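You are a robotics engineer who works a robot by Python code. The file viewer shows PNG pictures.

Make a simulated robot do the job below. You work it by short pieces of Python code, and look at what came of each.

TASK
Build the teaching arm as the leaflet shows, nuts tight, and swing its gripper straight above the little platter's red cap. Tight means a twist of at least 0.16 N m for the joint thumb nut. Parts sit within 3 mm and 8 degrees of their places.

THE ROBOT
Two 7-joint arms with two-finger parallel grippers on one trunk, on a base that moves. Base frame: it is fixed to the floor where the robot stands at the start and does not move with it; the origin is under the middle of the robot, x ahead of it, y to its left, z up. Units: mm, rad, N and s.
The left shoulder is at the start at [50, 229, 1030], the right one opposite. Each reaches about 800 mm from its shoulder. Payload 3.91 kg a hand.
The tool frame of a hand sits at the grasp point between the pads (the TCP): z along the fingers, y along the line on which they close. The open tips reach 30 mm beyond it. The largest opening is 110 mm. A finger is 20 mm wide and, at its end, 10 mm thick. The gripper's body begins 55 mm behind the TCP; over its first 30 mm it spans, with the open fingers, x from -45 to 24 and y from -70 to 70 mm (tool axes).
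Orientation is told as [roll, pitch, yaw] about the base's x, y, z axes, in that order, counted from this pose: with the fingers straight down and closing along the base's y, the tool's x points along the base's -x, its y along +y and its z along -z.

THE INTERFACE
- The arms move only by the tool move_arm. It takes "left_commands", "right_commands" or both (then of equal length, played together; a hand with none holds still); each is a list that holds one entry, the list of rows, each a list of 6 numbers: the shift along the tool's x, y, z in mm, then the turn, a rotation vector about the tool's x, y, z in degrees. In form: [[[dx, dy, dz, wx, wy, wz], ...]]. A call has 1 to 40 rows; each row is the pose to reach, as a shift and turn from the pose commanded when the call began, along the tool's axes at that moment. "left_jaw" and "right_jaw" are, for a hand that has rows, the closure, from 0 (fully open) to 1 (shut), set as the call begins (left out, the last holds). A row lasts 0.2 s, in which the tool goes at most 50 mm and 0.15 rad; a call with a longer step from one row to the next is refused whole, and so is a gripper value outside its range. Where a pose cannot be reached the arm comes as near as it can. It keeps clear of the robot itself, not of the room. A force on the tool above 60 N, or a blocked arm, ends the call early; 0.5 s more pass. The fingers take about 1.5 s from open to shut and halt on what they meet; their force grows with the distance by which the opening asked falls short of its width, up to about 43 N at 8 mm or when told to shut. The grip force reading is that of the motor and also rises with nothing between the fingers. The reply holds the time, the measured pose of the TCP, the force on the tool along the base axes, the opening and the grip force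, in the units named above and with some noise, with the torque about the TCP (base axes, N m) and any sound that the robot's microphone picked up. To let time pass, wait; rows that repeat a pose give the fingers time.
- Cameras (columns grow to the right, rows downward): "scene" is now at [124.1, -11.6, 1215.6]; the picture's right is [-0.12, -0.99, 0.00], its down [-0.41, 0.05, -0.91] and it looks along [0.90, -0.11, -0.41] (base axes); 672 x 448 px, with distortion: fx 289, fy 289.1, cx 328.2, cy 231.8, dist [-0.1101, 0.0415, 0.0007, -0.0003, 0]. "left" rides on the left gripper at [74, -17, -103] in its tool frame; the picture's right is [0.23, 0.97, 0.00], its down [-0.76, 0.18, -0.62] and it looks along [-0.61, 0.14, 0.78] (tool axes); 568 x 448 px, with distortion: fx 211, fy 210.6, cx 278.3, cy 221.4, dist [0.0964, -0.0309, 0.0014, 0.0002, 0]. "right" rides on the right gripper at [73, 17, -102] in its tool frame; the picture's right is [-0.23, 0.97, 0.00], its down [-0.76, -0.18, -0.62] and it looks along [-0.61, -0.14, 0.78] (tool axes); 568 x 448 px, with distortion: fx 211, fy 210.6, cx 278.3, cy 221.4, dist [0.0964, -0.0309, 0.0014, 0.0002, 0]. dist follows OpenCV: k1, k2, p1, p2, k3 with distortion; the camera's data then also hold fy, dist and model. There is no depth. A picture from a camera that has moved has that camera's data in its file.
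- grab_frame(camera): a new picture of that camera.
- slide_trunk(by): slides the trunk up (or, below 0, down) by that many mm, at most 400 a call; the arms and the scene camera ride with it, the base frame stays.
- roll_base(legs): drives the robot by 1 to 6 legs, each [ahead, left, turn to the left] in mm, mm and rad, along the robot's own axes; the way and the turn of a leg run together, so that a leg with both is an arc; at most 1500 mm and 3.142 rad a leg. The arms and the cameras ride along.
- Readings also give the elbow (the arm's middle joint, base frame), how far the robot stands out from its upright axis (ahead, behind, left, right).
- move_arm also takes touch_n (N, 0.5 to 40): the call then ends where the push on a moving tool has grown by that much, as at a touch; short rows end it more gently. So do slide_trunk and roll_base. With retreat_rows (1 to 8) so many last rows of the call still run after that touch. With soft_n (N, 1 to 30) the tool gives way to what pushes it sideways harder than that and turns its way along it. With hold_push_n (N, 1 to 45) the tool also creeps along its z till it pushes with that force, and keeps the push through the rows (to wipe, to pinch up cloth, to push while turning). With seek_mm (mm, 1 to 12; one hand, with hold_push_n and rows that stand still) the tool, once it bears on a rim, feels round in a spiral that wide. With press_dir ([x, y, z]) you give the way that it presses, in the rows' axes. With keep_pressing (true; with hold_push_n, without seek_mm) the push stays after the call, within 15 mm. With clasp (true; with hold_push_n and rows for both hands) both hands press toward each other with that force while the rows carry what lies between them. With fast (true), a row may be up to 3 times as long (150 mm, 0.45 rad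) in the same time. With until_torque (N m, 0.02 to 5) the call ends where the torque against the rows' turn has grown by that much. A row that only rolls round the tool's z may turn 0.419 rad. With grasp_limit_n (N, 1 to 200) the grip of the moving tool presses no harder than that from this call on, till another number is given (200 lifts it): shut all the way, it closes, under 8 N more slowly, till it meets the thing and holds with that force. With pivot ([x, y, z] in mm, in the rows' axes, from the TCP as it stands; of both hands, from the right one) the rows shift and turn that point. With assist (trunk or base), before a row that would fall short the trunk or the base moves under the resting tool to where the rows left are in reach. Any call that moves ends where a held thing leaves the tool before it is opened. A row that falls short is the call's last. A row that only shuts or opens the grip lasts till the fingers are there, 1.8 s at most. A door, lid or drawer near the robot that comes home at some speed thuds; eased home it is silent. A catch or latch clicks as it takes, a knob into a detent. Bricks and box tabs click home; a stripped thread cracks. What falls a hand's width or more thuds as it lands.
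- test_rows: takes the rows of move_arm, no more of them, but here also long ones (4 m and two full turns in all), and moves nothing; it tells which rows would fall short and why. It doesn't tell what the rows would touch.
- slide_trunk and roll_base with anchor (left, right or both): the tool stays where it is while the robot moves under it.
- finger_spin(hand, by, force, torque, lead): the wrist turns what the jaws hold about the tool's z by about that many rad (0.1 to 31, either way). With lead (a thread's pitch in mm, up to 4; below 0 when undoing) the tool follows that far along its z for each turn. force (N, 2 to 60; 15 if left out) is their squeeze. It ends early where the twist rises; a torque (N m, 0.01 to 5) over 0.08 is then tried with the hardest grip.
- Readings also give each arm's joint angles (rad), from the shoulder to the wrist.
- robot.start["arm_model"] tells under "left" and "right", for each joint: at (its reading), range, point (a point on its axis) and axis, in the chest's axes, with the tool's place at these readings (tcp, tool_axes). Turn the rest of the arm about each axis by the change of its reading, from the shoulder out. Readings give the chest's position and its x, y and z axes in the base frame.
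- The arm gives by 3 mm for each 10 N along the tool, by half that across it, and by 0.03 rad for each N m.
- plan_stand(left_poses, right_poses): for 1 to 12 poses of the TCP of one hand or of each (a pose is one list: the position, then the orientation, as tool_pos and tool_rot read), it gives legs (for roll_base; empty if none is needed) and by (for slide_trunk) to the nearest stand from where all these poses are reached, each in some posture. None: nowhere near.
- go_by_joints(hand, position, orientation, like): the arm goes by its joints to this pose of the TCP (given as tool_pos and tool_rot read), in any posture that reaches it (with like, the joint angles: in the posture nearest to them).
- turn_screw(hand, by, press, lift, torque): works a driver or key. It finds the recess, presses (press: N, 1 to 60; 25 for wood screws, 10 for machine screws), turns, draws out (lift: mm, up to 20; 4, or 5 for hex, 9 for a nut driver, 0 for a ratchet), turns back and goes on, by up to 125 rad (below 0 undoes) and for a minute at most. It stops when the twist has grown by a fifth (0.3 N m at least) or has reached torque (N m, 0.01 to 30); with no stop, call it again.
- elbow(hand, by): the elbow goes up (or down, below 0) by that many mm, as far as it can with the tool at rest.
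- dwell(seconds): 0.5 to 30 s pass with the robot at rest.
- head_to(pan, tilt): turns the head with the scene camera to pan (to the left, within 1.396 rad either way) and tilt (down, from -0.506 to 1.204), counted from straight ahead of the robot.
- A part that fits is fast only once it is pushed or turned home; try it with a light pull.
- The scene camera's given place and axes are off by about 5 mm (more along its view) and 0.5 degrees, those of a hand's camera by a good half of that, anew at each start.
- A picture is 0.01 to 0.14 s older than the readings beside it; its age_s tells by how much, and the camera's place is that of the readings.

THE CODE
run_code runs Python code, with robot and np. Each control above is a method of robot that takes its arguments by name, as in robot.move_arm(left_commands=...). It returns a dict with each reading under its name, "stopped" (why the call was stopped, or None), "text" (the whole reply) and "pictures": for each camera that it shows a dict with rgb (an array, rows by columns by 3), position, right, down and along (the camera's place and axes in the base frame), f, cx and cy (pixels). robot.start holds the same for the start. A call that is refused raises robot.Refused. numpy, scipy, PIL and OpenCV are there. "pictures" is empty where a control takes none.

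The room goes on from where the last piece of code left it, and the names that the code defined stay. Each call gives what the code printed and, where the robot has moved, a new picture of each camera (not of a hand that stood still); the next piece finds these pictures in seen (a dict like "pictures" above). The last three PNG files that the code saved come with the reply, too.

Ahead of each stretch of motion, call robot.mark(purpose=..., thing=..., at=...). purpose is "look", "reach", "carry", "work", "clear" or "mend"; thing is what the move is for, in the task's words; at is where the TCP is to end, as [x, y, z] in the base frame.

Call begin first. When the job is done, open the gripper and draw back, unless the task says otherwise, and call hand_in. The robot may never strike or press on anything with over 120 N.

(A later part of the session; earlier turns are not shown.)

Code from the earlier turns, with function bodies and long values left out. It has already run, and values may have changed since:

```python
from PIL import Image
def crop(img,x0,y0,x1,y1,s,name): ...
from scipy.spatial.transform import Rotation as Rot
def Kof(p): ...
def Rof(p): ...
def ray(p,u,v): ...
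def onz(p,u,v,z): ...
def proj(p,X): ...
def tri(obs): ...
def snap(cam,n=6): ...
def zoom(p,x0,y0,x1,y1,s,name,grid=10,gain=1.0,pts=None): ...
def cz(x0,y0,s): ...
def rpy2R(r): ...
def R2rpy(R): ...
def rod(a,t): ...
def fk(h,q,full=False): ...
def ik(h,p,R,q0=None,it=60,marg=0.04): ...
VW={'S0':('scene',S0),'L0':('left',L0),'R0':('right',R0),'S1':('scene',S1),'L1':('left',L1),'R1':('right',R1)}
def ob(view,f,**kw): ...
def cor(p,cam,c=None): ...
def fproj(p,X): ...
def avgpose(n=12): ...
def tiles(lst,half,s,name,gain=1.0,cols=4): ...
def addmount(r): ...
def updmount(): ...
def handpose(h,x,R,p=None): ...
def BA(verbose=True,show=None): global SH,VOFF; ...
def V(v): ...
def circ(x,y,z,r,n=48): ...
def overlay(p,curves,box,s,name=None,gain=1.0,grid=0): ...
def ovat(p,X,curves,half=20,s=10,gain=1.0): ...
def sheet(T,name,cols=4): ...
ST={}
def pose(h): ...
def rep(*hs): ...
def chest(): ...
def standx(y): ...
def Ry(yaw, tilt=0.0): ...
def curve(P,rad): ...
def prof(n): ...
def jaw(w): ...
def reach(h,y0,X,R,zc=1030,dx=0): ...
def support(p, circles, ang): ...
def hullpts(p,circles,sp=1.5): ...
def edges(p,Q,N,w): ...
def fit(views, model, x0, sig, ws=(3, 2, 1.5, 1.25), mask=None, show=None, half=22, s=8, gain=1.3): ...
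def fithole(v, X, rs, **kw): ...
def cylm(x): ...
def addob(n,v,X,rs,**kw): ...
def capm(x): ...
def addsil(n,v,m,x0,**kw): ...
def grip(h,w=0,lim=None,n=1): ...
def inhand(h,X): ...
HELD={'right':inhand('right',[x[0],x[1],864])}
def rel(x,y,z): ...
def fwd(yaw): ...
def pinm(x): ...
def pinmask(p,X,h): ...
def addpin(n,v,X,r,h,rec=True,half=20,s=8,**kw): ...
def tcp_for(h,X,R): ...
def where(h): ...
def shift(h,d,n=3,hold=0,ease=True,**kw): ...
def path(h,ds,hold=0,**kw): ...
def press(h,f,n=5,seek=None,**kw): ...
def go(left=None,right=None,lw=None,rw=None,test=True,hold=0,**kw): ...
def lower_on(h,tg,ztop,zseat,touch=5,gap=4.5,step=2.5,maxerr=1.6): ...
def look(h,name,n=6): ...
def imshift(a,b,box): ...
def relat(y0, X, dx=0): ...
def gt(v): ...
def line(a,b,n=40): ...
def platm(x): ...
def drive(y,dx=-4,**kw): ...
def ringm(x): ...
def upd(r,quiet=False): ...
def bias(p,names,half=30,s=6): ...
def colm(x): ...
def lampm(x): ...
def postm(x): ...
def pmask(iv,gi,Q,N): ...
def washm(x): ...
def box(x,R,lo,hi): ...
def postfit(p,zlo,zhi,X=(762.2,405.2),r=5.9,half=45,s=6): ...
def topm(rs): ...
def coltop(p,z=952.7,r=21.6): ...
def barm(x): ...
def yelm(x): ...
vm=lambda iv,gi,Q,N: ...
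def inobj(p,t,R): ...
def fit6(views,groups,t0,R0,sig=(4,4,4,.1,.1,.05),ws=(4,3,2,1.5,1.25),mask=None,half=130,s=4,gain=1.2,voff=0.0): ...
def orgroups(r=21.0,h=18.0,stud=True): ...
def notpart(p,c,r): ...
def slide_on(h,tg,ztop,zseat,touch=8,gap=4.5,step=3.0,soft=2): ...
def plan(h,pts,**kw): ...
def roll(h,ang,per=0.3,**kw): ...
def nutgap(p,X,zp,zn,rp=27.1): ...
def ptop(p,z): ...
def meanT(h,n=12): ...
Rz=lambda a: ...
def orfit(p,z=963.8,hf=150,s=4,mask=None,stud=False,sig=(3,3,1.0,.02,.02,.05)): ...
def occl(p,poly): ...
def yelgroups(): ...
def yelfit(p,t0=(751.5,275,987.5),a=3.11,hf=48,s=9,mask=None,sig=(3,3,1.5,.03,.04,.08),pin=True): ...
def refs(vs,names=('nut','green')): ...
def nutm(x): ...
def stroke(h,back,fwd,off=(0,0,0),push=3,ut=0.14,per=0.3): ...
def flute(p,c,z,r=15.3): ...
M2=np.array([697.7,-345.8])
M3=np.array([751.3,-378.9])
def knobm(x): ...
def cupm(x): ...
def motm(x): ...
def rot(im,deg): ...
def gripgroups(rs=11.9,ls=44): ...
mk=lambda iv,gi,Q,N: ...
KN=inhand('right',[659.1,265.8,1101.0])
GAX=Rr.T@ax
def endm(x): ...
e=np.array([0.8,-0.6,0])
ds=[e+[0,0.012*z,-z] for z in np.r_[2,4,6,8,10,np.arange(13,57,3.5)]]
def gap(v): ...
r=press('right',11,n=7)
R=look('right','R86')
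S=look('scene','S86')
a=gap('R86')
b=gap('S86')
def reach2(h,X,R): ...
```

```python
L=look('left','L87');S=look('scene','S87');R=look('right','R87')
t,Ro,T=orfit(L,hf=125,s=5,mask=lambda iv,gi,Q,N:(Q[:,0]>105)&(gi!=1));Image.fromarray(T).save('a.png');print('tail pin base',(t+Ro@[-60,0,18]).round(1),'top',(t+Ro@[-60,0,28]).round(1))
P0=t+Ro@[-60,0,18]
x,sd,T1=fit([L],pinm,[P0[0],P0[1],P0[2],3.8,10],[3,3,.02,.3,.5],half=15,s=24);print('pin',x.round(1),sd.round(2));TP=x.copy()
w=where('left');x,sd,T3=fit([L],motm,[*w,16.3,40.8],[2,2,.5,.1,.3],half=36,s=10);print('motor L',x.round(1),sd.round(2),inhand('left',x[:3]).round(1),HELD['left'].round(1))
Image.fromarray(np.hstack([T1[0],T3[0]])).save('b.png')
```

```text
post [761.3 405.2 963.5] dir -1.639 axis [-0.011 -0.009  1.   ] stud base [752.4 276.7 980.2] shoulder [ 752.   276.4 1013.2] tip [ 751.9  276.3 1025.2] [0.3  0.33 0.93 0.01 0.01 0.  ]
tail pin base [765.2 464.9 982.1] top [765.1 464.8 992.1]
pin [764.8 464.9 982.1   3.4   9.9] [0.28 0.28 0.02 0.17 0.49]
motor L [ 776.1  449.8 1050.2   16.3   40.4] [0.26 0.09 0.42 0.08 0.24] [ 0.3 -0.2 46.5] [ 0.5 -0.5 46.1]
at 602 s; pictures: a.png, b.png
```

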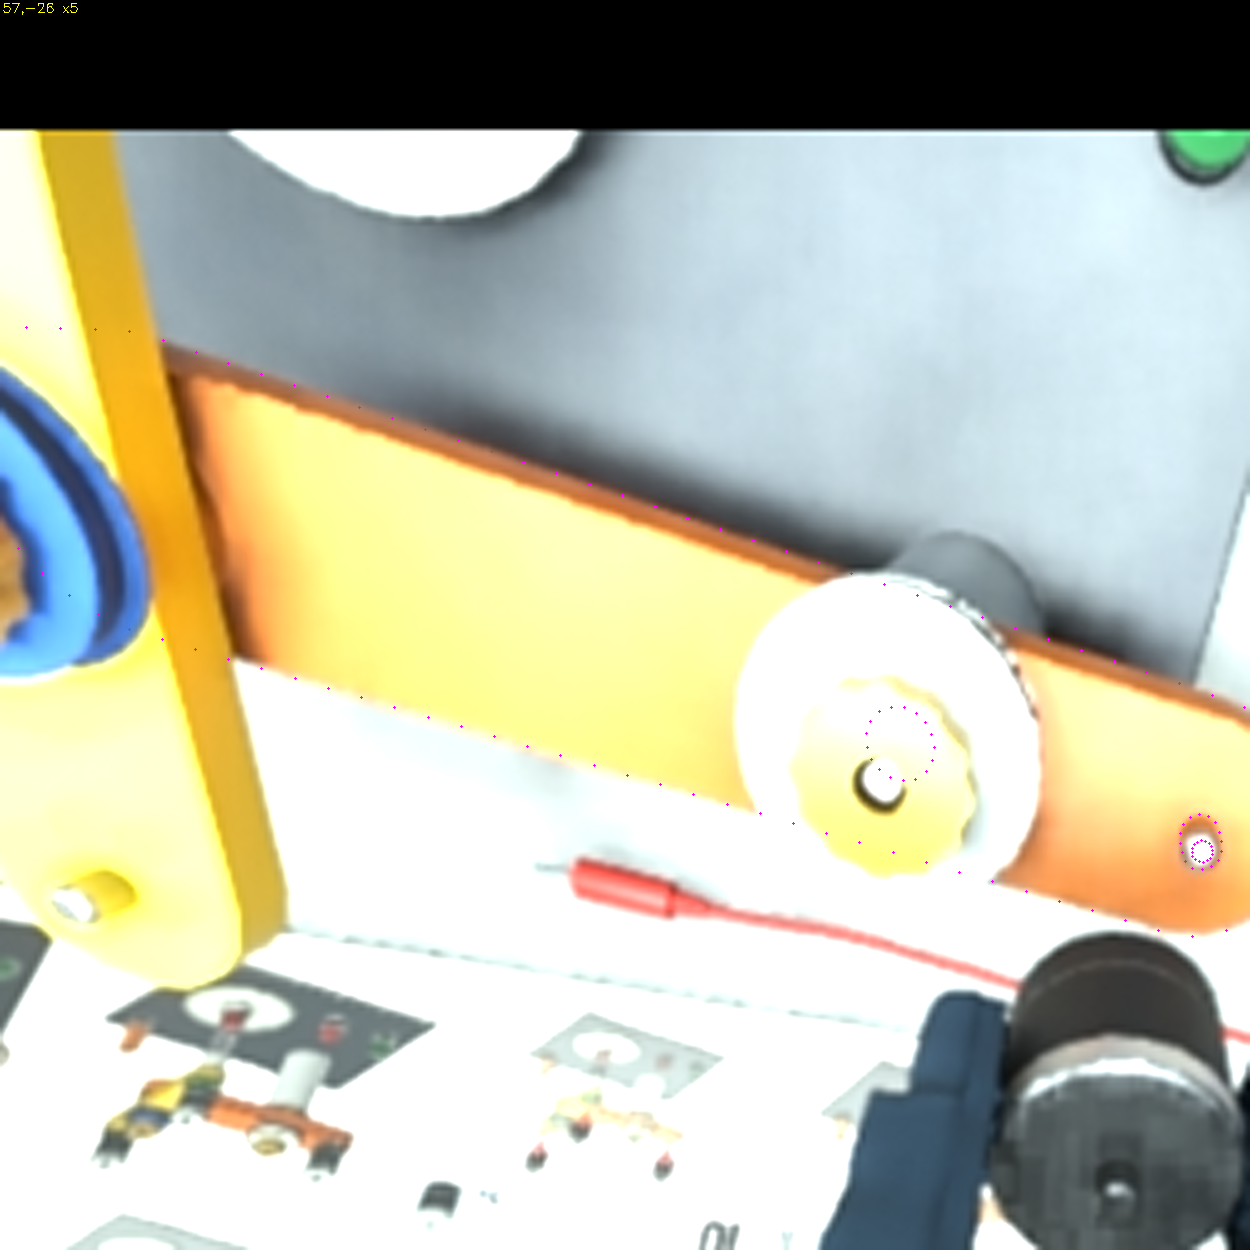

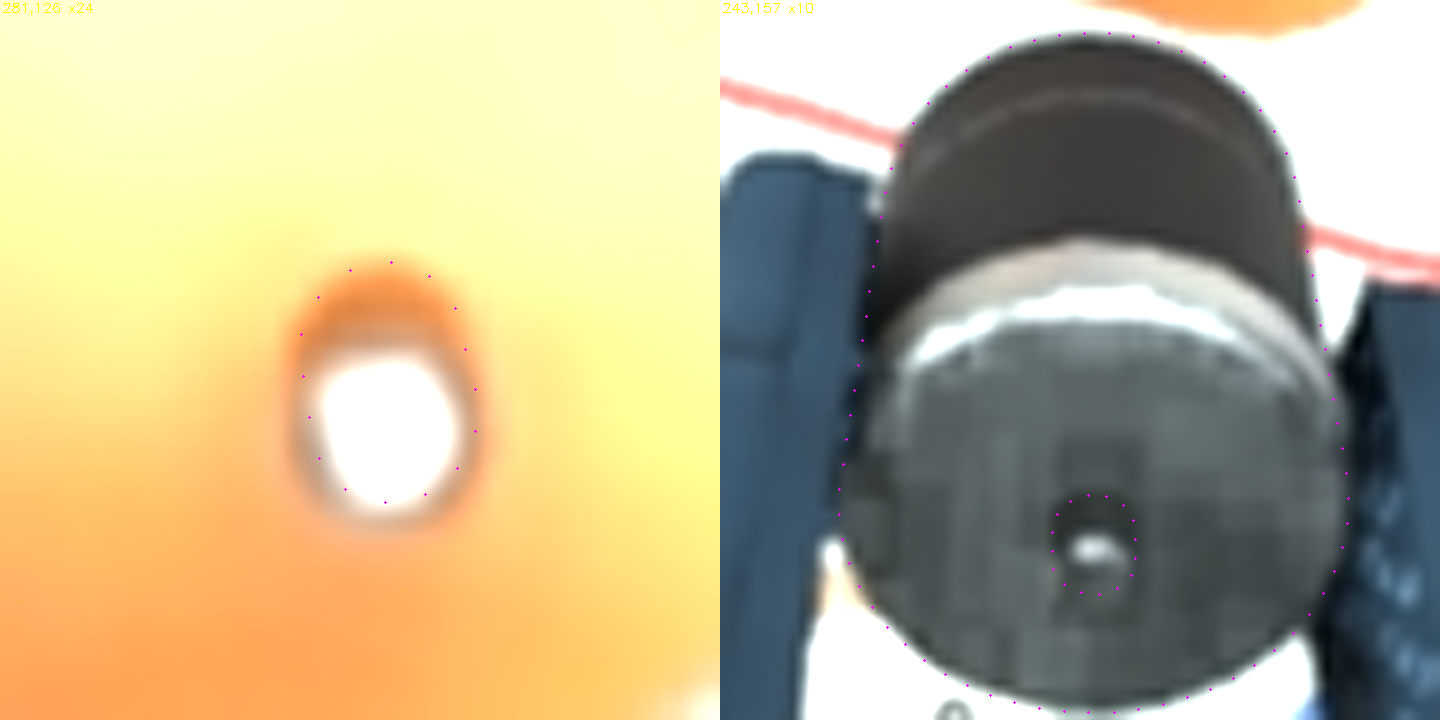

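```python
HELD['left']=np.array([0.4,-0.3,46.3]);Rl=Rot.from_euler('x',0.005).as_matrix()@Ry(-0.025);tl_=tcp_for('left',[765.1,464.8,997],Rl)
M3=np.array([751,-378.6]);M2=np.array([698.2,-345.8]);RM=Ry(-0.66,0.18);hr=np.array([*M3,895+50])-RM[:,2]*14;xr,_=pose('right')
robot.mark(purpose='carry',thing='first motor to the tail pin of the orange link',at=[float(tl_[0]),float(tl_[1]),1028])
go(right=dict(pts=[xr+[-6,0,55],[680,-120,1075],hr+[-10,10,50],hr],R=RM,rad=35,step=42,turn=(0.15,0.85)),left=dict(pts=[tl_+[0,0,22],tl_],R=Rl,step=9,rad=15,delay=5))
L=look('left','L88');S=look('scene','S88');R=look('right','R88')
t,Ro,T=orfit(L,hf=135,s=4,mask=lambda iv,gi,Q,N:(Q[:,0]>60)&(gi==0)&~((Q[:,0]>232)&(Q[:,1]>158)),sig=(3,3,.3,.01,.01,.05));Image.fromarray(T).save('a.png');print('tail pin top',(t+Ro@[-60,0,28]).round(1))
refs(['L87','L88'])
w=where('left');u,v=fproj(S,w)[0].astype(int)
Image.fromarray(overlay(S,[circ(765.1,464.8,982.3,3.9,12),circ(*w,16.3,30)],(u-30,v-35,u+40,v+25),12,gain=1.1)).save('c.png')
```

```text
L [766.0, 464.3, 1044.1] [0.007, 0.004, -0.025] F [0.7, 0.5, -0.8] T [0.03, -0.01, 0.02] w 33.3 g 28.4 q [1.88, 0.83, -1.61, 1.49, -1.38, 1.78, -2.43] t 607.0
R [748.1, -377.5, 954.3] [0.004, -0.178, -0.656] F [-0.7, 0.0, -0.7] T [0.0, 0.01, -0.01] w 48.0 g 0.0 q [1.69, 1.07, -1.63, 0.96, -1.63, 1.48, -2.66] t 607.0
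    left part at [765.4 464.3 997.8]
post [762.2 406.3 963.8] dir -1.655 axis [-0.002 -0.022  1.   ] stud base [751.4 277.6 979. ] shoulder [ 751.3  276.9 1012. ] tip [ 751.3  276.7 1024. ] [0.88 0.26 0.3  0.01 0.01 0.  ]
tail pin top [767.1 465.4 993.2]
L87 [('nut', array([760.9, 405.8,  15.2]))]
L88 [('nut', array([761.5, 404.9,  15.2]))]
at 607 s; pictures: scene, right, left, a.png, c.png
```

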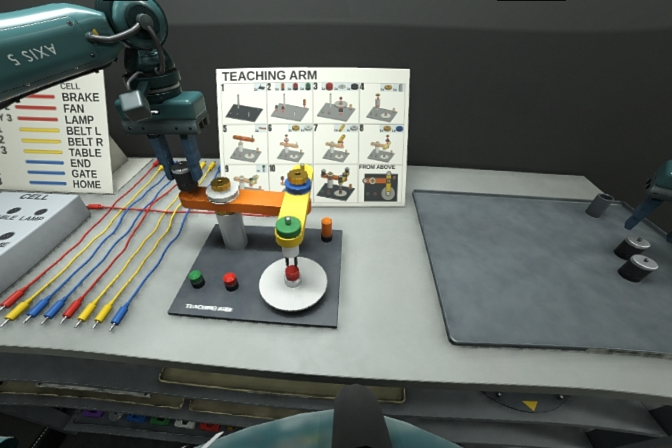

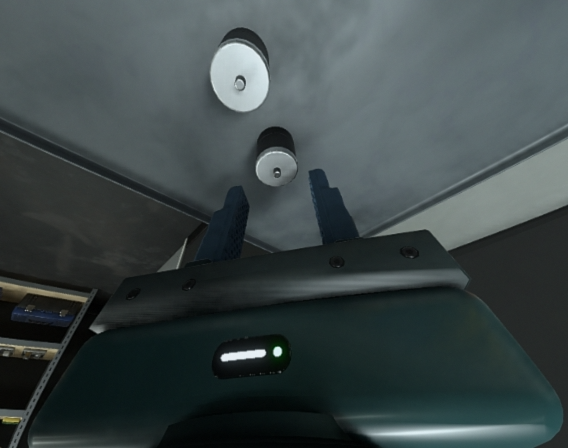

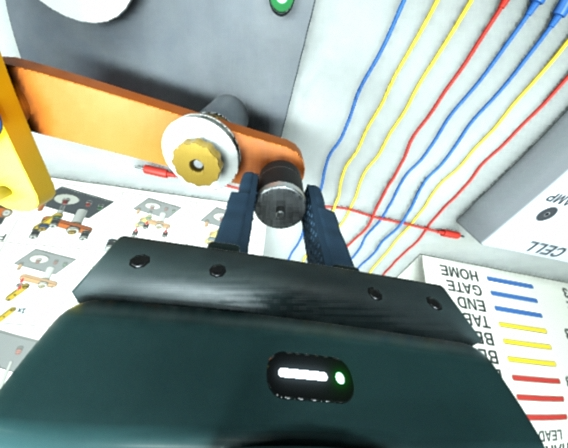

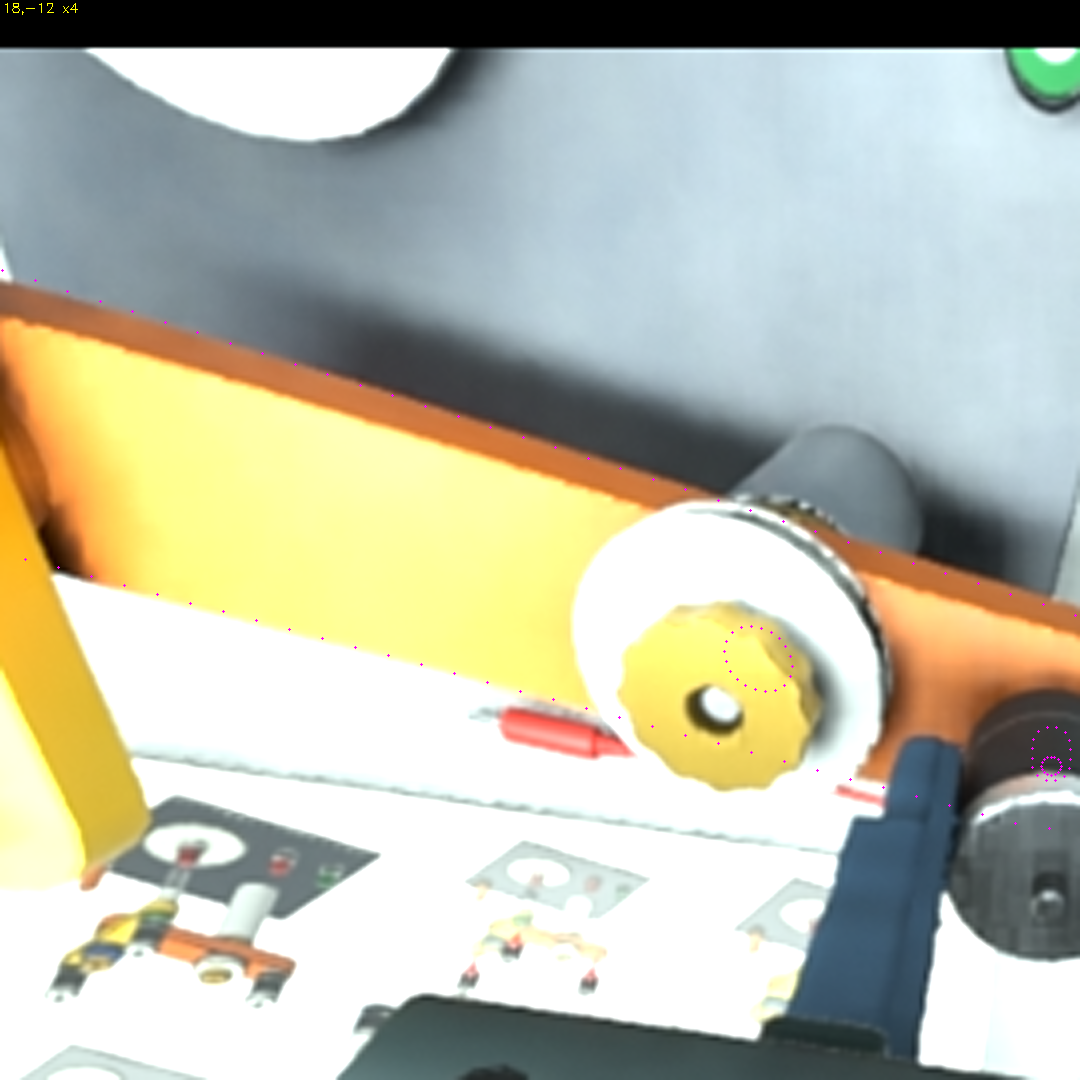

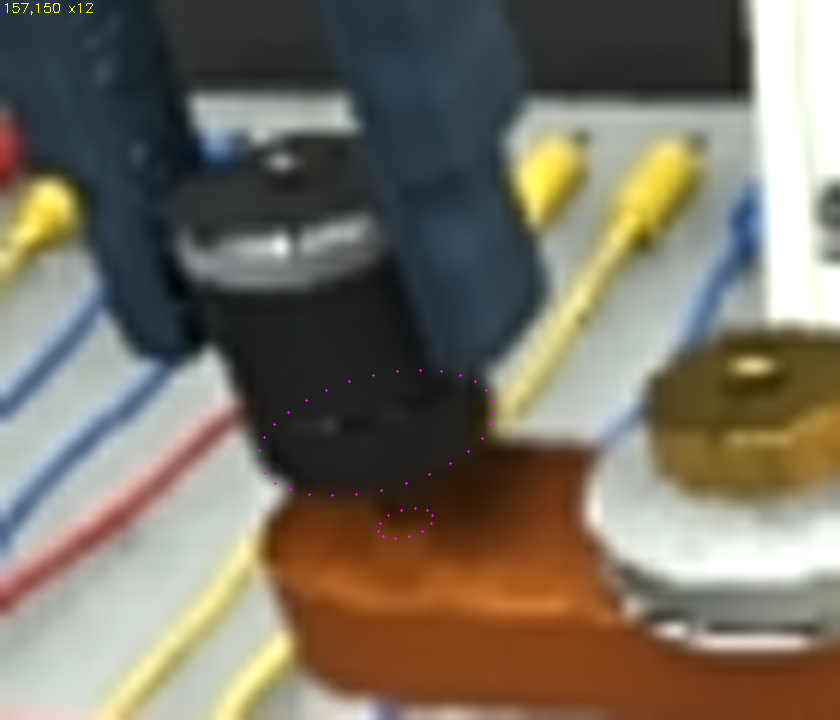

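```python
path('left',[[0.3,0,-z] for z in np.arange(2,21,2.0)],touch_n=4)
robot.mark(purpose='work',thing='first motor',at=[766,464.3,1027])
r=press('left',12,seek=3) if where('left')[2]>984 else press('left',12,n=7)
print(r['text'].split('\n')[-3:])
L=look('left','L89');S=look('scene','S89');w=where('left');u,v=fproj(S,w)[0].astype(int)
Image.fromarray(np.hstack([overlay(L,[],(245,145,315,235),8,gain=1.2),overlay(S,[circ(*w,16.3,30)],(u-30,v-35,u+40,v+25),12,gain=1.2)])).save('c.png')
```

```text
!! stopped in row 9 (left hand): the force on the tool changed by as much as was asked; the commanded pose now lies on the row's line, as far along as the tool got ['heard: snap']
L [765.1, 463.5, 1032.1] [0.016, -0.001, -0.027] F [-0.5, -0.2, 1.4] T [0.14, -0.06, -0.01] w 33.3 g 27.6 q [1.86, 0.84, -1.62, 1.51, -1.4, 1.76, -2.42] t 609.3
   part at [764.8 464.  985.8]
!! stopped in row 5 (left hand): it sank and bears again, or is held from two sides; the commanded pose is now the measured one ['the left tool went since the first touch: [-2.9, 1.8, -1.4]']
L [764.3, 466.6, 1029.3] [-0.017, 0.005, -0.023] F [0.7, -4.2, 1.6] T [0.29, -0.03, 0.05] w 33.3 g 27.5 q [1.83, 0.86, -1.58, 1.52, -1.39, 1.76, -2.43] t 624.8
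   part at [763.6 465.5 983. ]
['head pan, tilt: [0.082, 0.723]', 'stops so far: 1', 'stopped in row 5 (left hand): it sank and bears again, or is held from two sides; the commanded pose is now the measured one']
at 625 s; pictures: scene, left, c.png
```

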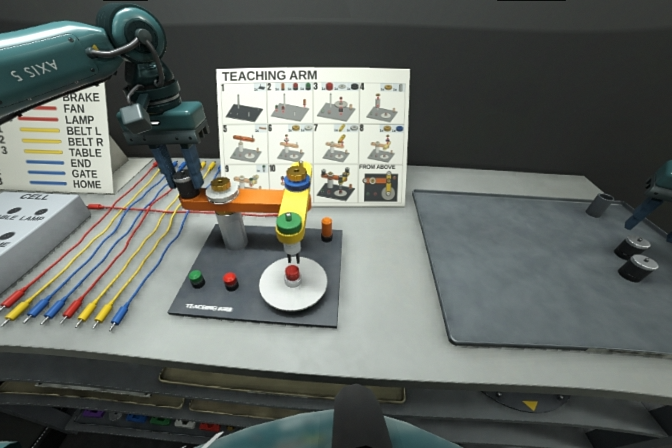

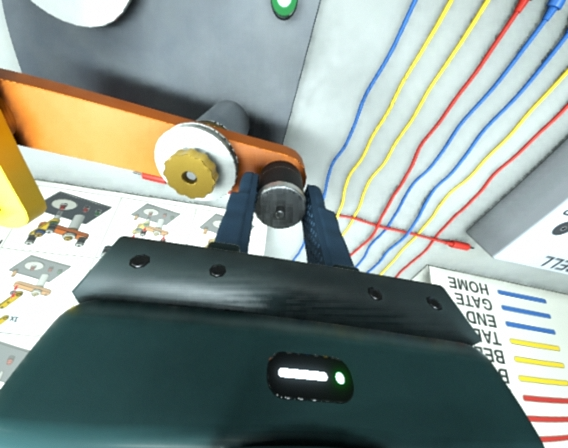

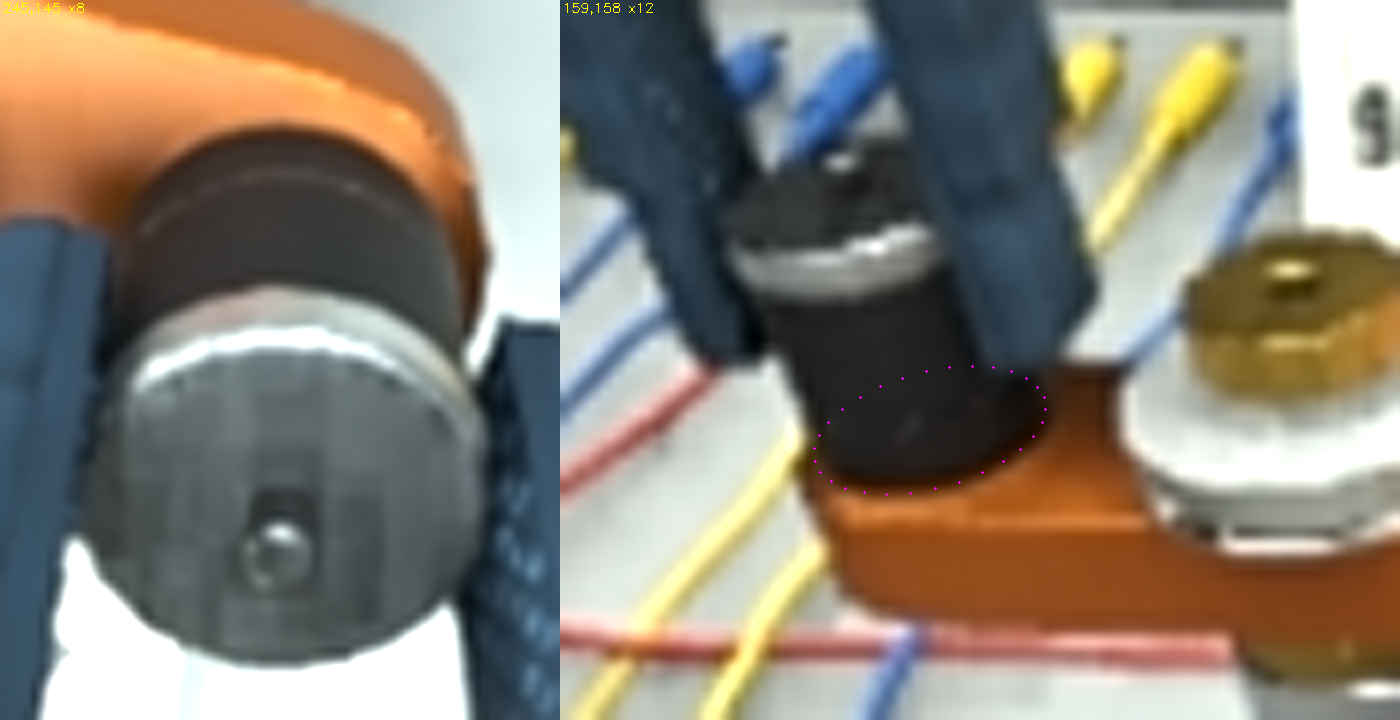

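```python
xl,Rl=pose('left');Rt=Rot.from_euler('x',0.012).as_matrix()@Ry(-0.025);tg=tcp_for('left',where('left')+[0,-1.0,4.0],Rt)
go(left=dict(pts=[tg],R=Rt,n=3),hold=2)
print(ST.get('left_mean force'))
L=look('left','L90');Image.fromarray(np.hstack([overlay(V('L89'),[],(245,145,315,235),8,gain=1.2),overlay(L,[],(245,145,315,235),8,gain=1.2)])).save('c.png')
```

```text
L [765.1, 464.1, 1031.6] [0.01, 0.009, -0.028] F [-1.1, -4.0, -1.9] T [0.21, -0.01, -0.09] w 33.3 g 27.5 q [1.84, 0.84, -1.59, 1.51, -1.4, 1.78, -2.42] t 625.9
    left part at [764.3 464.3 985.3]
[-1.43, -4.09, -2.27]
at 626 s; pictures: scene, c.png
```

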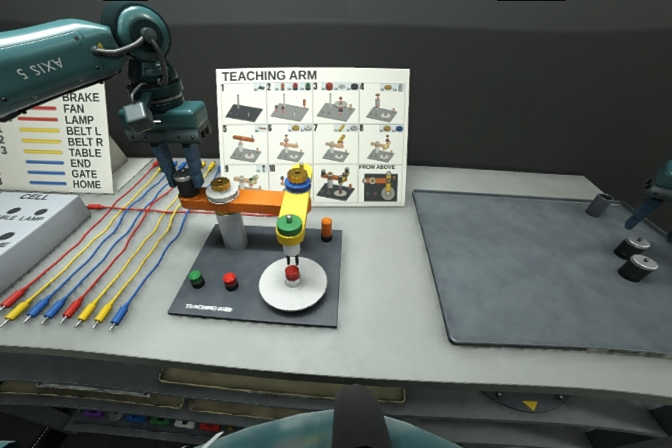

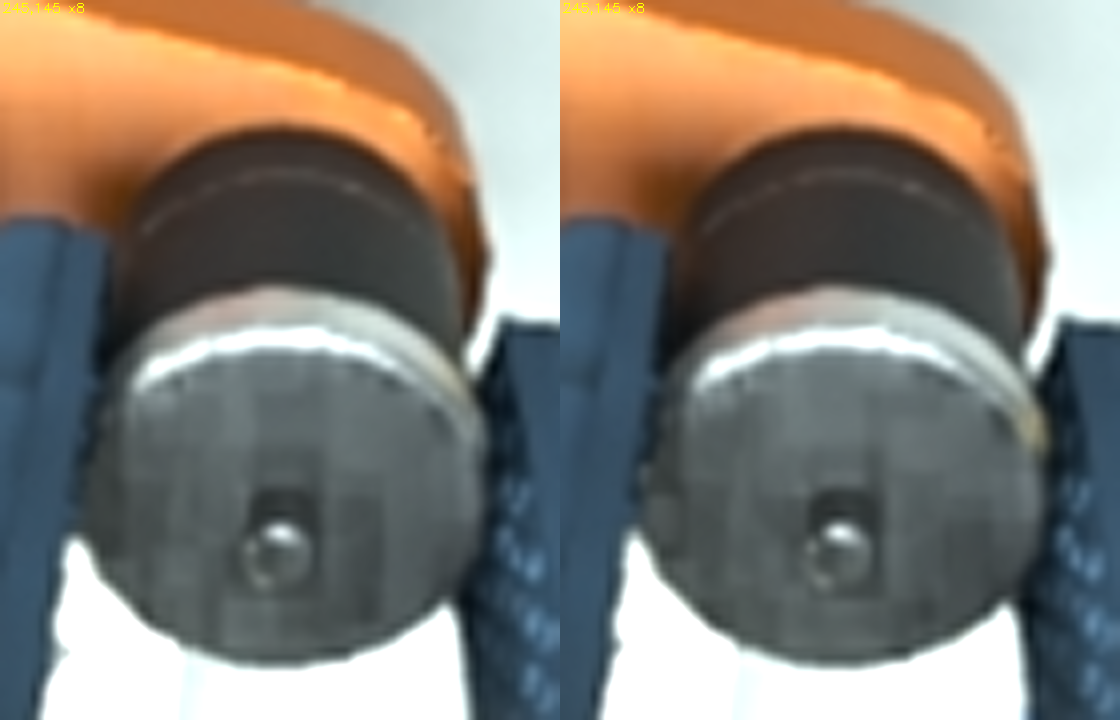

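```python
R=look('right','R90');x,sd,T3=fit([R],motm,[*M3,863.3,16.3,40.8],[4,4,1,.1,.3],half=36,s=10);print('m3',x.round(1),sd.round(2));MP=x.copy()
x,sd,T4=fit([R],motm,[*M2,863.3,16.3,40.8],[4,4,1,.1,.3],half=50,s=7);print('m2',x.round(1),sd.round(2))
robot.mark(purpose='clear',thing='first motor',at=[700,495,1100])
grip('left',47);HELD['left']=None;xl,_=pose('left')
gr=np.array([MP[0],MP[1],MP[2]+29])-RM[:,2]*17.5
robot.mark(purpose='reach',thing='second motor',at=[float(v) for v in gr])
go(left=dict(pts=[[xl[0],xl[1],1085],[700,495,1100]],R=Ry(-0.45),rad=25,step=22,turn=(0.4,1)),right=dict(pts=[gr+[0,0,22],gr],R=RM,step=9,rad=12),rw=44)
R=look('right','R91');x,sd,T3=fit([R],motm,[*MP[:3],16.3,40.8],[4,4,1.5,.1,.3],half=36,s=10);print('m3',x.round(1),sd.round(2),inhand('right',x[:3]+[0,0,29]).round(1));MP=x.copy();Image.fromarray(T3[0]).save('a.png')
```

```text
m3 [ 751.5 -377.9  863.9   16.4   40.8] [0.29 0.32 0.72 0.08 0.26]
m2 [ 697.9 -344.5  864.    16.3   41. ] [0.08 0.18 0.69 0.08 0.28]
L [765.2, 464.6, 1031.7] [0.012, 0.007, -0.027] F [0.1, 0.4, 0.3] T [-0.01, 0.07, 0.01] w 47.4 g 0.0 q [1.84, 0.84, -1.59, 1.52, -1.4, 1.78, -2.42] t 626.9
L [697.6, 495.7, 1101.1] [-0.003, -0.013, -0.446] F [0.0, -0.4, -0.2] T [-0.02, -0.01, 0.01] w 47.4 g 0.1 q [2.01, 1.01, -1.55, 1.7, -1.27, 1.91, -2.78] t 629.1
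R [748.8, -376.6, 910.2] [0.004, -0.178, -0.656] F [-0.1, -0.5, 0.4] T [0.0, 0.0, -0.02] w 43.8 g 0.0 q [1.6, 1.08, -1.64, 0.98, -1.61, 1.38, -2.64] t 629.1
m3 [ 751.7 -377.6  864.7   16.4   40.6] [0.35 0.38 0.67 0.09 0.26] [ 0.   0.9 16.8]
at 629 s; pictures: scene, right, left, a.png
```

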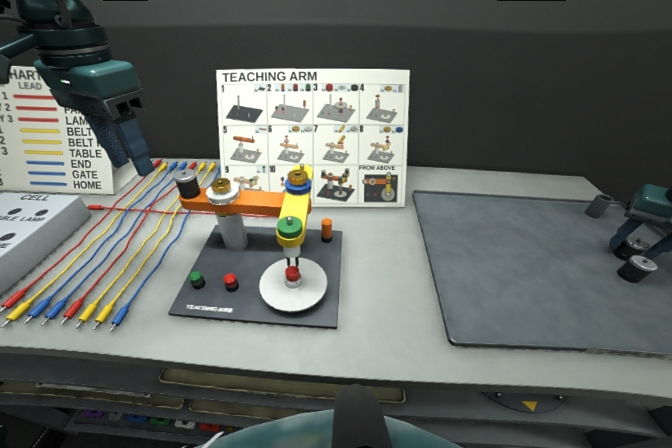

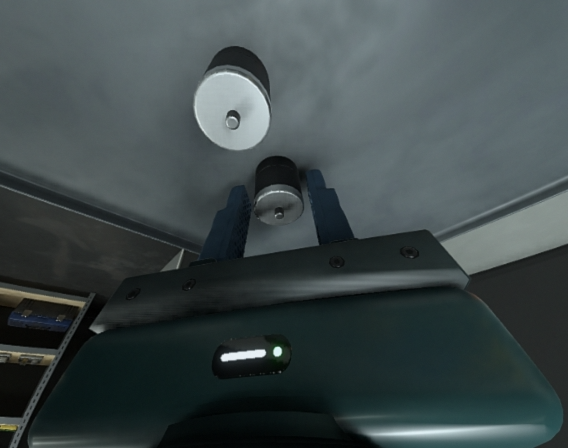

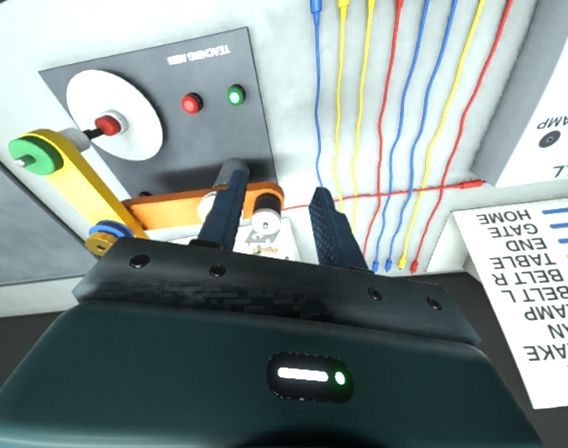

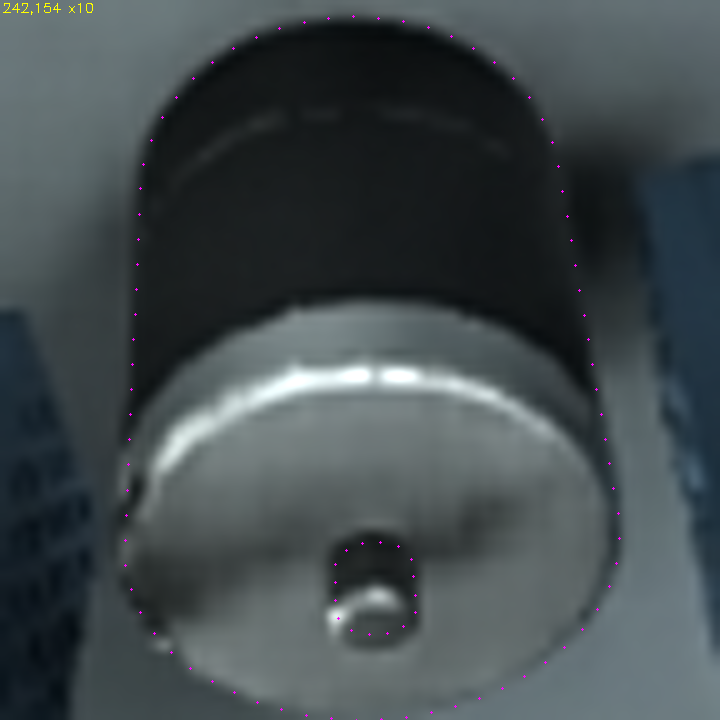

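```python
r=upd(robot.move_arm(right_commands=[[[0,1.1,0,0,0,0]]*5],right_jaw=1.0,grasp_limit_n=34));rep('right')
R=look('right','R92');x,sd,T3=fit([R],motm,[*MP[:2],864.2,16.3,40.7],[4,4,1,.1,.3],half=36,s=10);print('m3',x.round(1),sd.round(2),inhand('right',x[:3]).round(1));HELD['right']=inhand('right',x[:3])
MAX=pose('right')[1].T@np.array([0,0,1.]);print(MAX.round(3))
RT_=Rz(0.3+0.656)@pose('right')[1];hr=tcp_for('right',[816,274,1056],RT_);xr,_=pose('right')
robot.mark(purpose='carry',thing='second motor to the tail pin of the yellow link',at=[float(v) for v in hr])
go(right=dict(pts=[xr+[0,0,95],[770,60,1104],hr],R=RT_,rad=70,step=42,turn=(0.2,0.95)))
R=look('right','R93');S=look('scene','S93');L=look('left','L93')
```

```text
R [749.5, -375.0, 910.6] [-0.003, -0.182, -0.663] F [-0.2, 0.7, -0.5] T [0.03, 0.0, -0.02] w 32.9 g 33.9 q [1.6, 1.08, -1.64, 0.98, -1.63, 1.38, -2.62] t 630.1
m3 [ 751.5 -376.6  864.3   16.4   40.4] [0.3  0.35 0.61 0.09 0.25] [ 5.9  0.  46. ]
[-0.181 -0.003 -0.983]
R [811.4, 272.6, 1105.1] [-0.004, -0.182, 0.293] F [-0.2, -0.1, -1.6] T [0.0, 0.02, -0.01] w 32.9 g 33.5 q [1.92, -0.27, -1.48, 0.54, -1.48, 1.7, -2.66] t 634.7
    right part at [ 813.9  273.2 1058.8]
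at 635 s; pictures: scene, right
```

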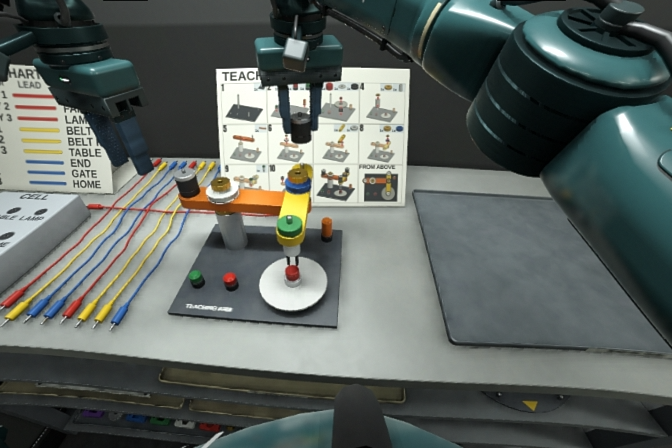

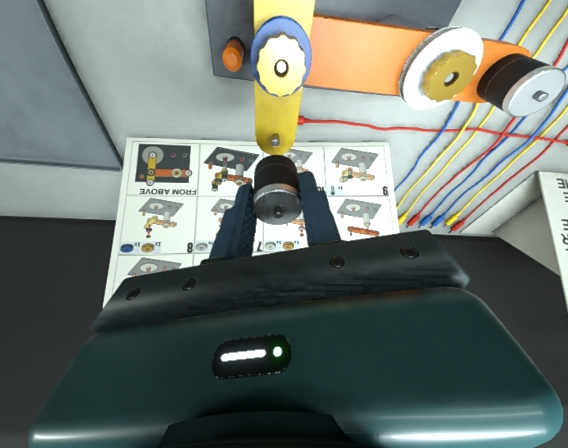

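```python
def tailfit(p,mask,t0=(754,275,987.5),sig=(3,3,1,.015,.015,.08),hf=100,s=5):
    g=[barm([0,0,0,100,58.9,19.1,0,14,5])[0],[(0,0,26,20.9)],[(0,0,40,15.3)],[(0,0,40,4.5)],[(-58.9,0,14,3.7),(-58.9,0,22.8,3.7),(-58.9,0,24,2.6)]]
    t,Ro,sd,T,_=fit6([p],g,np.array(t0,float),Rz(3.1),sig=sig,half=hf,s=s,mask=mask)
    print('yellow',t.round(1),'dir',np.arctan2(Ro[1,0],Ro[0,0]).round(3),'axis',Ro[:,2].round(3),'pin base',(t+Ro@[-58.9,0,14]).round(1),'top',(t+Ro@[-58.9,0,24]).round(1),sd.round(2));return t,Ro,T[0]
t,Ro,T=tailfit(R,lambda iv,gi,Q,N:(Q[:,1]>3)&(Q[:,1]<156)&((gi!=0)|(Q[:,1]>95)|(Q[:,1]<22)));Image.fromarray(T).save('a.png')
P0=t+Ro@[-58.9,0,14];x,sd,T1=fit([R],pinm,[*P0,3.7,10],[3,3,.02,.2,.4],half=15,s=24);print('pin',x.round(1),sd.round(2))
gM=motm([0,0,0,16.35,40.6]);w=where('right')
tb,Rb,sd,T2,vo=fit6([R],gM,w,np.eye(3),sig=(2,2,.3,.04,.04,.001),half=36,s=10);print('R motor',tb.round(1),Rb[:,2].round(3),inhand('right',tb).round(1),sd.round(3))
tb2,Rb2,sd,T3,vo=fit6([V('R92')],gM,np.array([751.5,-376.6,864.3]),np.eye(3),sig=(2,2,.3,.04,.04,.001),half=36,s=10);print('on tray',tb2.round(1),Rb2[:,2].round(3))
Image.fromarray(np.hstack([T1[0],T2[0]])).save('b.png')
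```

```text
yellow [753.7 275.2 990.1] dir 3.139 axis [ 0.023 -0.022  1.   ] pin base [ 812.9  274.7 1002.7] top [ 813.1  274.5 1012.7] [0.14 0.16 0.32 0.   0.   0.  ]
pin [ 813.7  274.5 1002.7    3.7   10. ] [0.28 0.19 0.02 0.13 0.38]
R motor [ 814.3  273.3 1058.9] [-0.028 -0.001  1.   ] [ 5.5  0.  45.9] [0.22  0.126 0.252 0.005 0.009 0.001]
on tray [ 751.6 -376.8  864.4] [-0.015  0.017  1.   ]
at 635 s; pictures: a.png, b.png
```

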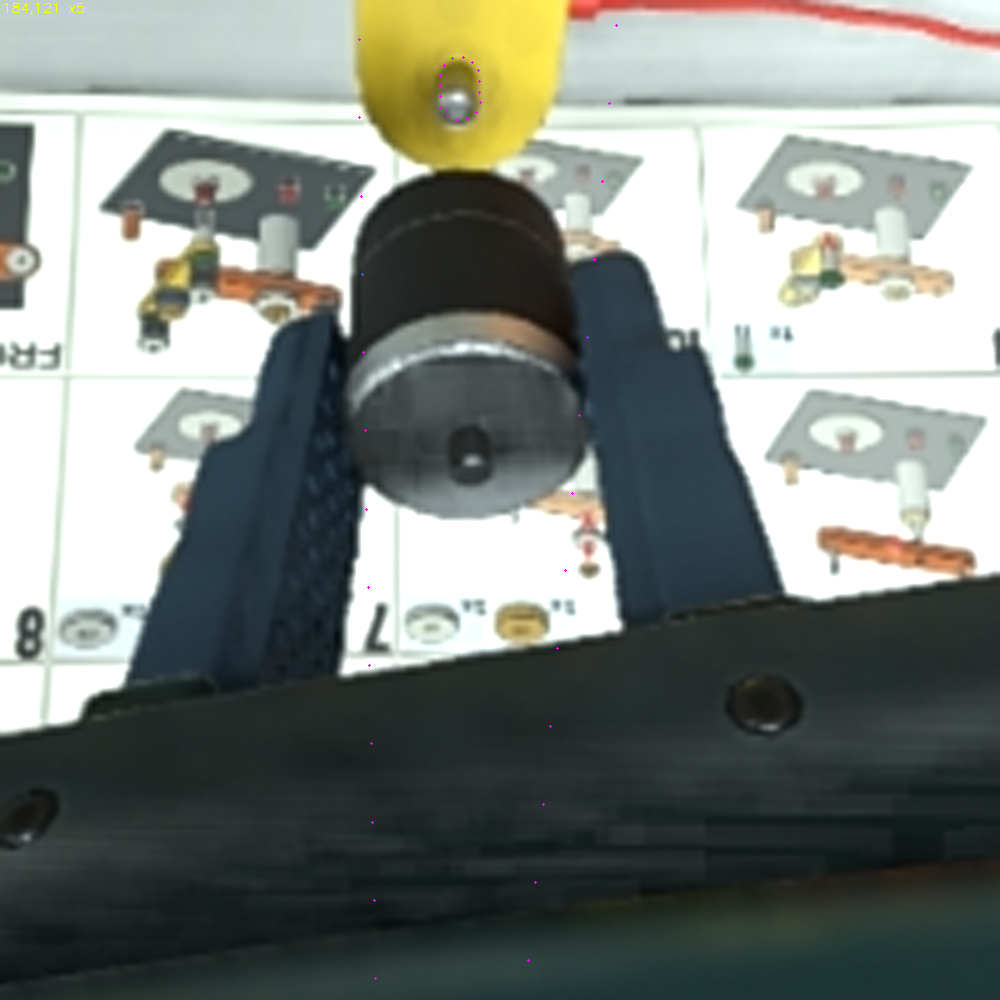

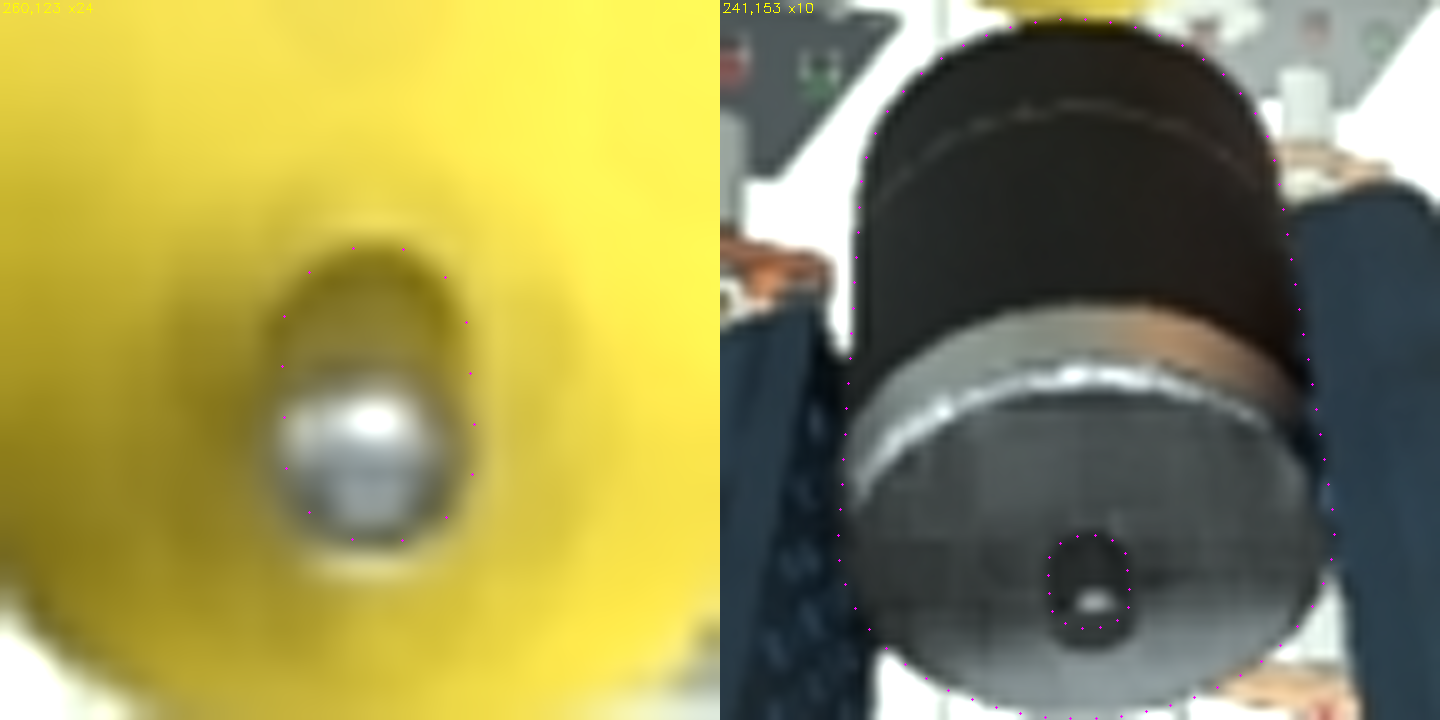

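```python
def tailfit(p,mask,t0=(754,275,988.5),a=3.12,sig=(3,3,1.5,.012,.012,.08),hf=85,s=6,pin=True):
    g=[barm([0,0,0,-15,59.5,19.1,0,14,5])[0],[(0,0,14.5,20.9),(0,0,26,20.9)],[(0,0,40,15.3)],[(0,0,40,4.5)]]+([[(-60,0,14,3.9),(-60,0,22.8,3.9),(-60,0,24,2.6)]] if pin else [])
    t,Ro,sd,T,_=fit6([p],g,np.array(t0,float),Rz(a),sig=sig,half=hf,s=s,mask=mask)
    print('yellow',t.round(1),'dir',np.arctan2(Ro[1,0],Ro[0,0]).round(3),'axis',Ro[:,2].round(3),'pin base',(t+Ro@[-60,0,14]).round(1),'top',(t+Ro@[-60,0,24]).round(1),sd.round(2));return t,Ro,T[0]
t,Ro,T=tailfit(R,lambda iv,gi,Q,N:(Q[:,1]>3)&(Q[:,1]<153)&((gi!=0)|(Q[:,1]>97))&((gi!=1)|(N[:,1]<0.2)));Image.fromarray(T).save('a.png')
refs(['R93'])
```

```text
yellow [755.  275.4 988.1] dir 3.132 axis [ 0.008 -0.022  1.   ] pin base [ 815.1  274.5 1001.6] top [ 815.2  274.3 1011.6] [0.13 0.15 0.34 0.   0.   0.  ]
R93 [('nut', array([761.8, 405.7,  15.3]))]
at 635 s; pictures: a.png
```

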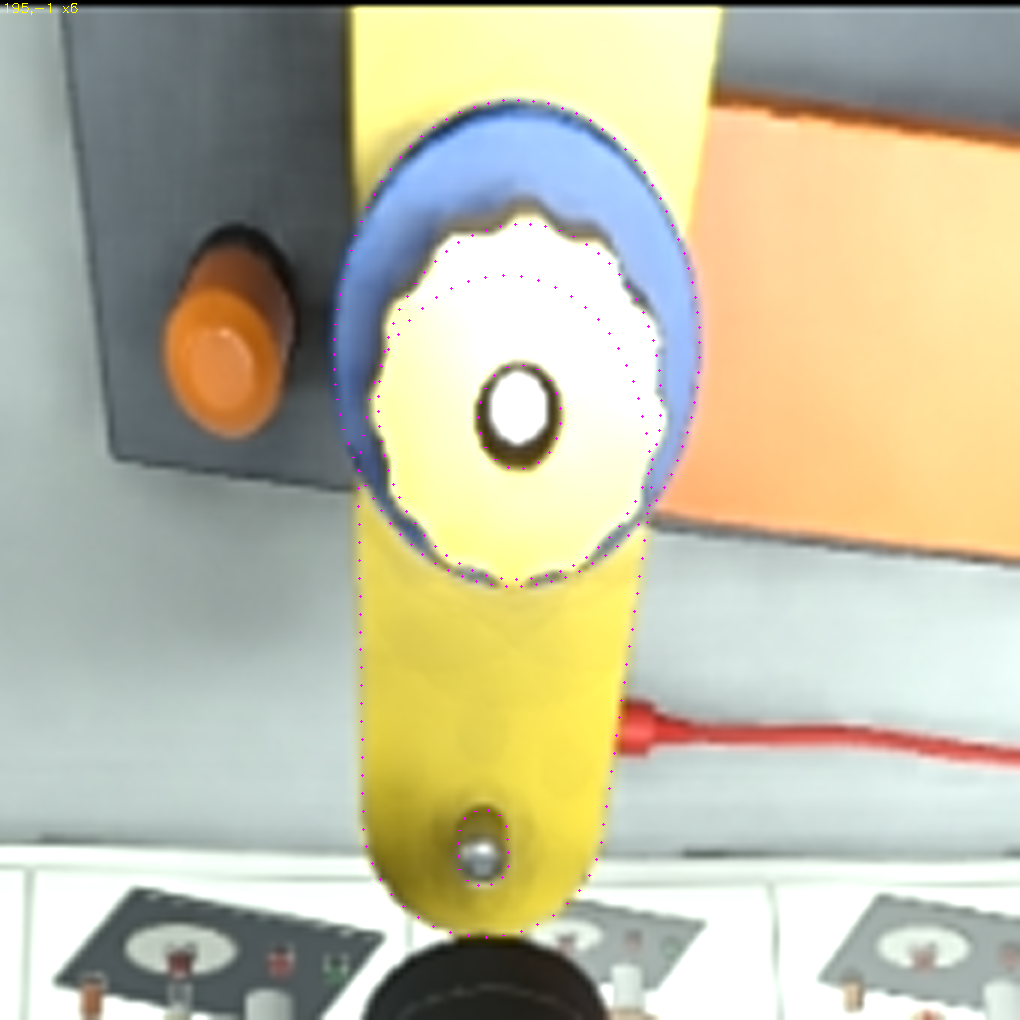

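```python
HELD['right']=np.array([5.7,0,46.0]);RT_=Rot.from_euler('x',0.013).as_matrix()@pose('right')[1];tg=tcp_for('right',[815.0,274.3,1016.5],RT_)
go(right=dict(pts=[tg+[0,0,20],tg],R=RT_,step=9,rad=12))
R=look('right','R94');S=look('scene','S94')
t,Ro,T=tailfit(R,lambda iv,gi,Q,N:(Q[:,1]>3)&(Q[:,1]<153)&((gi!=0)|(Q[:,1]>122))&((gi!=1)|(N[:,1]<0.2)),pin=False,t0=(755,275.4,988.1),a=3.132,sig=(3,3,1.5,.008,.008,.01),hf=95,s=5);Image.fromarray(T).save('a.png')
w=where('right');u,v=fproj(S,w)[0].astype(int)
Image.fromarray(overlay(S,[circ(815,274.5,1001.6,3.9,12),circ(*w,16.3,30)],(u-30,v-35,u+30,v+25),12,gain=1.1)).save('c.png')
```

```text
R [811.9, 271.7, 1061.9] [0.013, -0.187, 0.288] F [-0.1, -0.9, 0.4] T [0.01, 0.03, 0.0] w 32.9 g 33.0 q [1.84, -0.2, -1.5, 0.7, -1.5, 1.62, -2.58] t 636.5
    right part at [ 814.6  273.1 1015.6]
yellow [754.5 273.5 988. ] dir 3.127 axis [ 0.004 -0.019  1.   ] pin base [ 814.5  272.3 1001.7] top [ 814.6  272.2 1011.7] [0.1  0.13 0.32 0.   0.   0.  ]
at 636 s; pictures: scene, right, a.png, c.png
```

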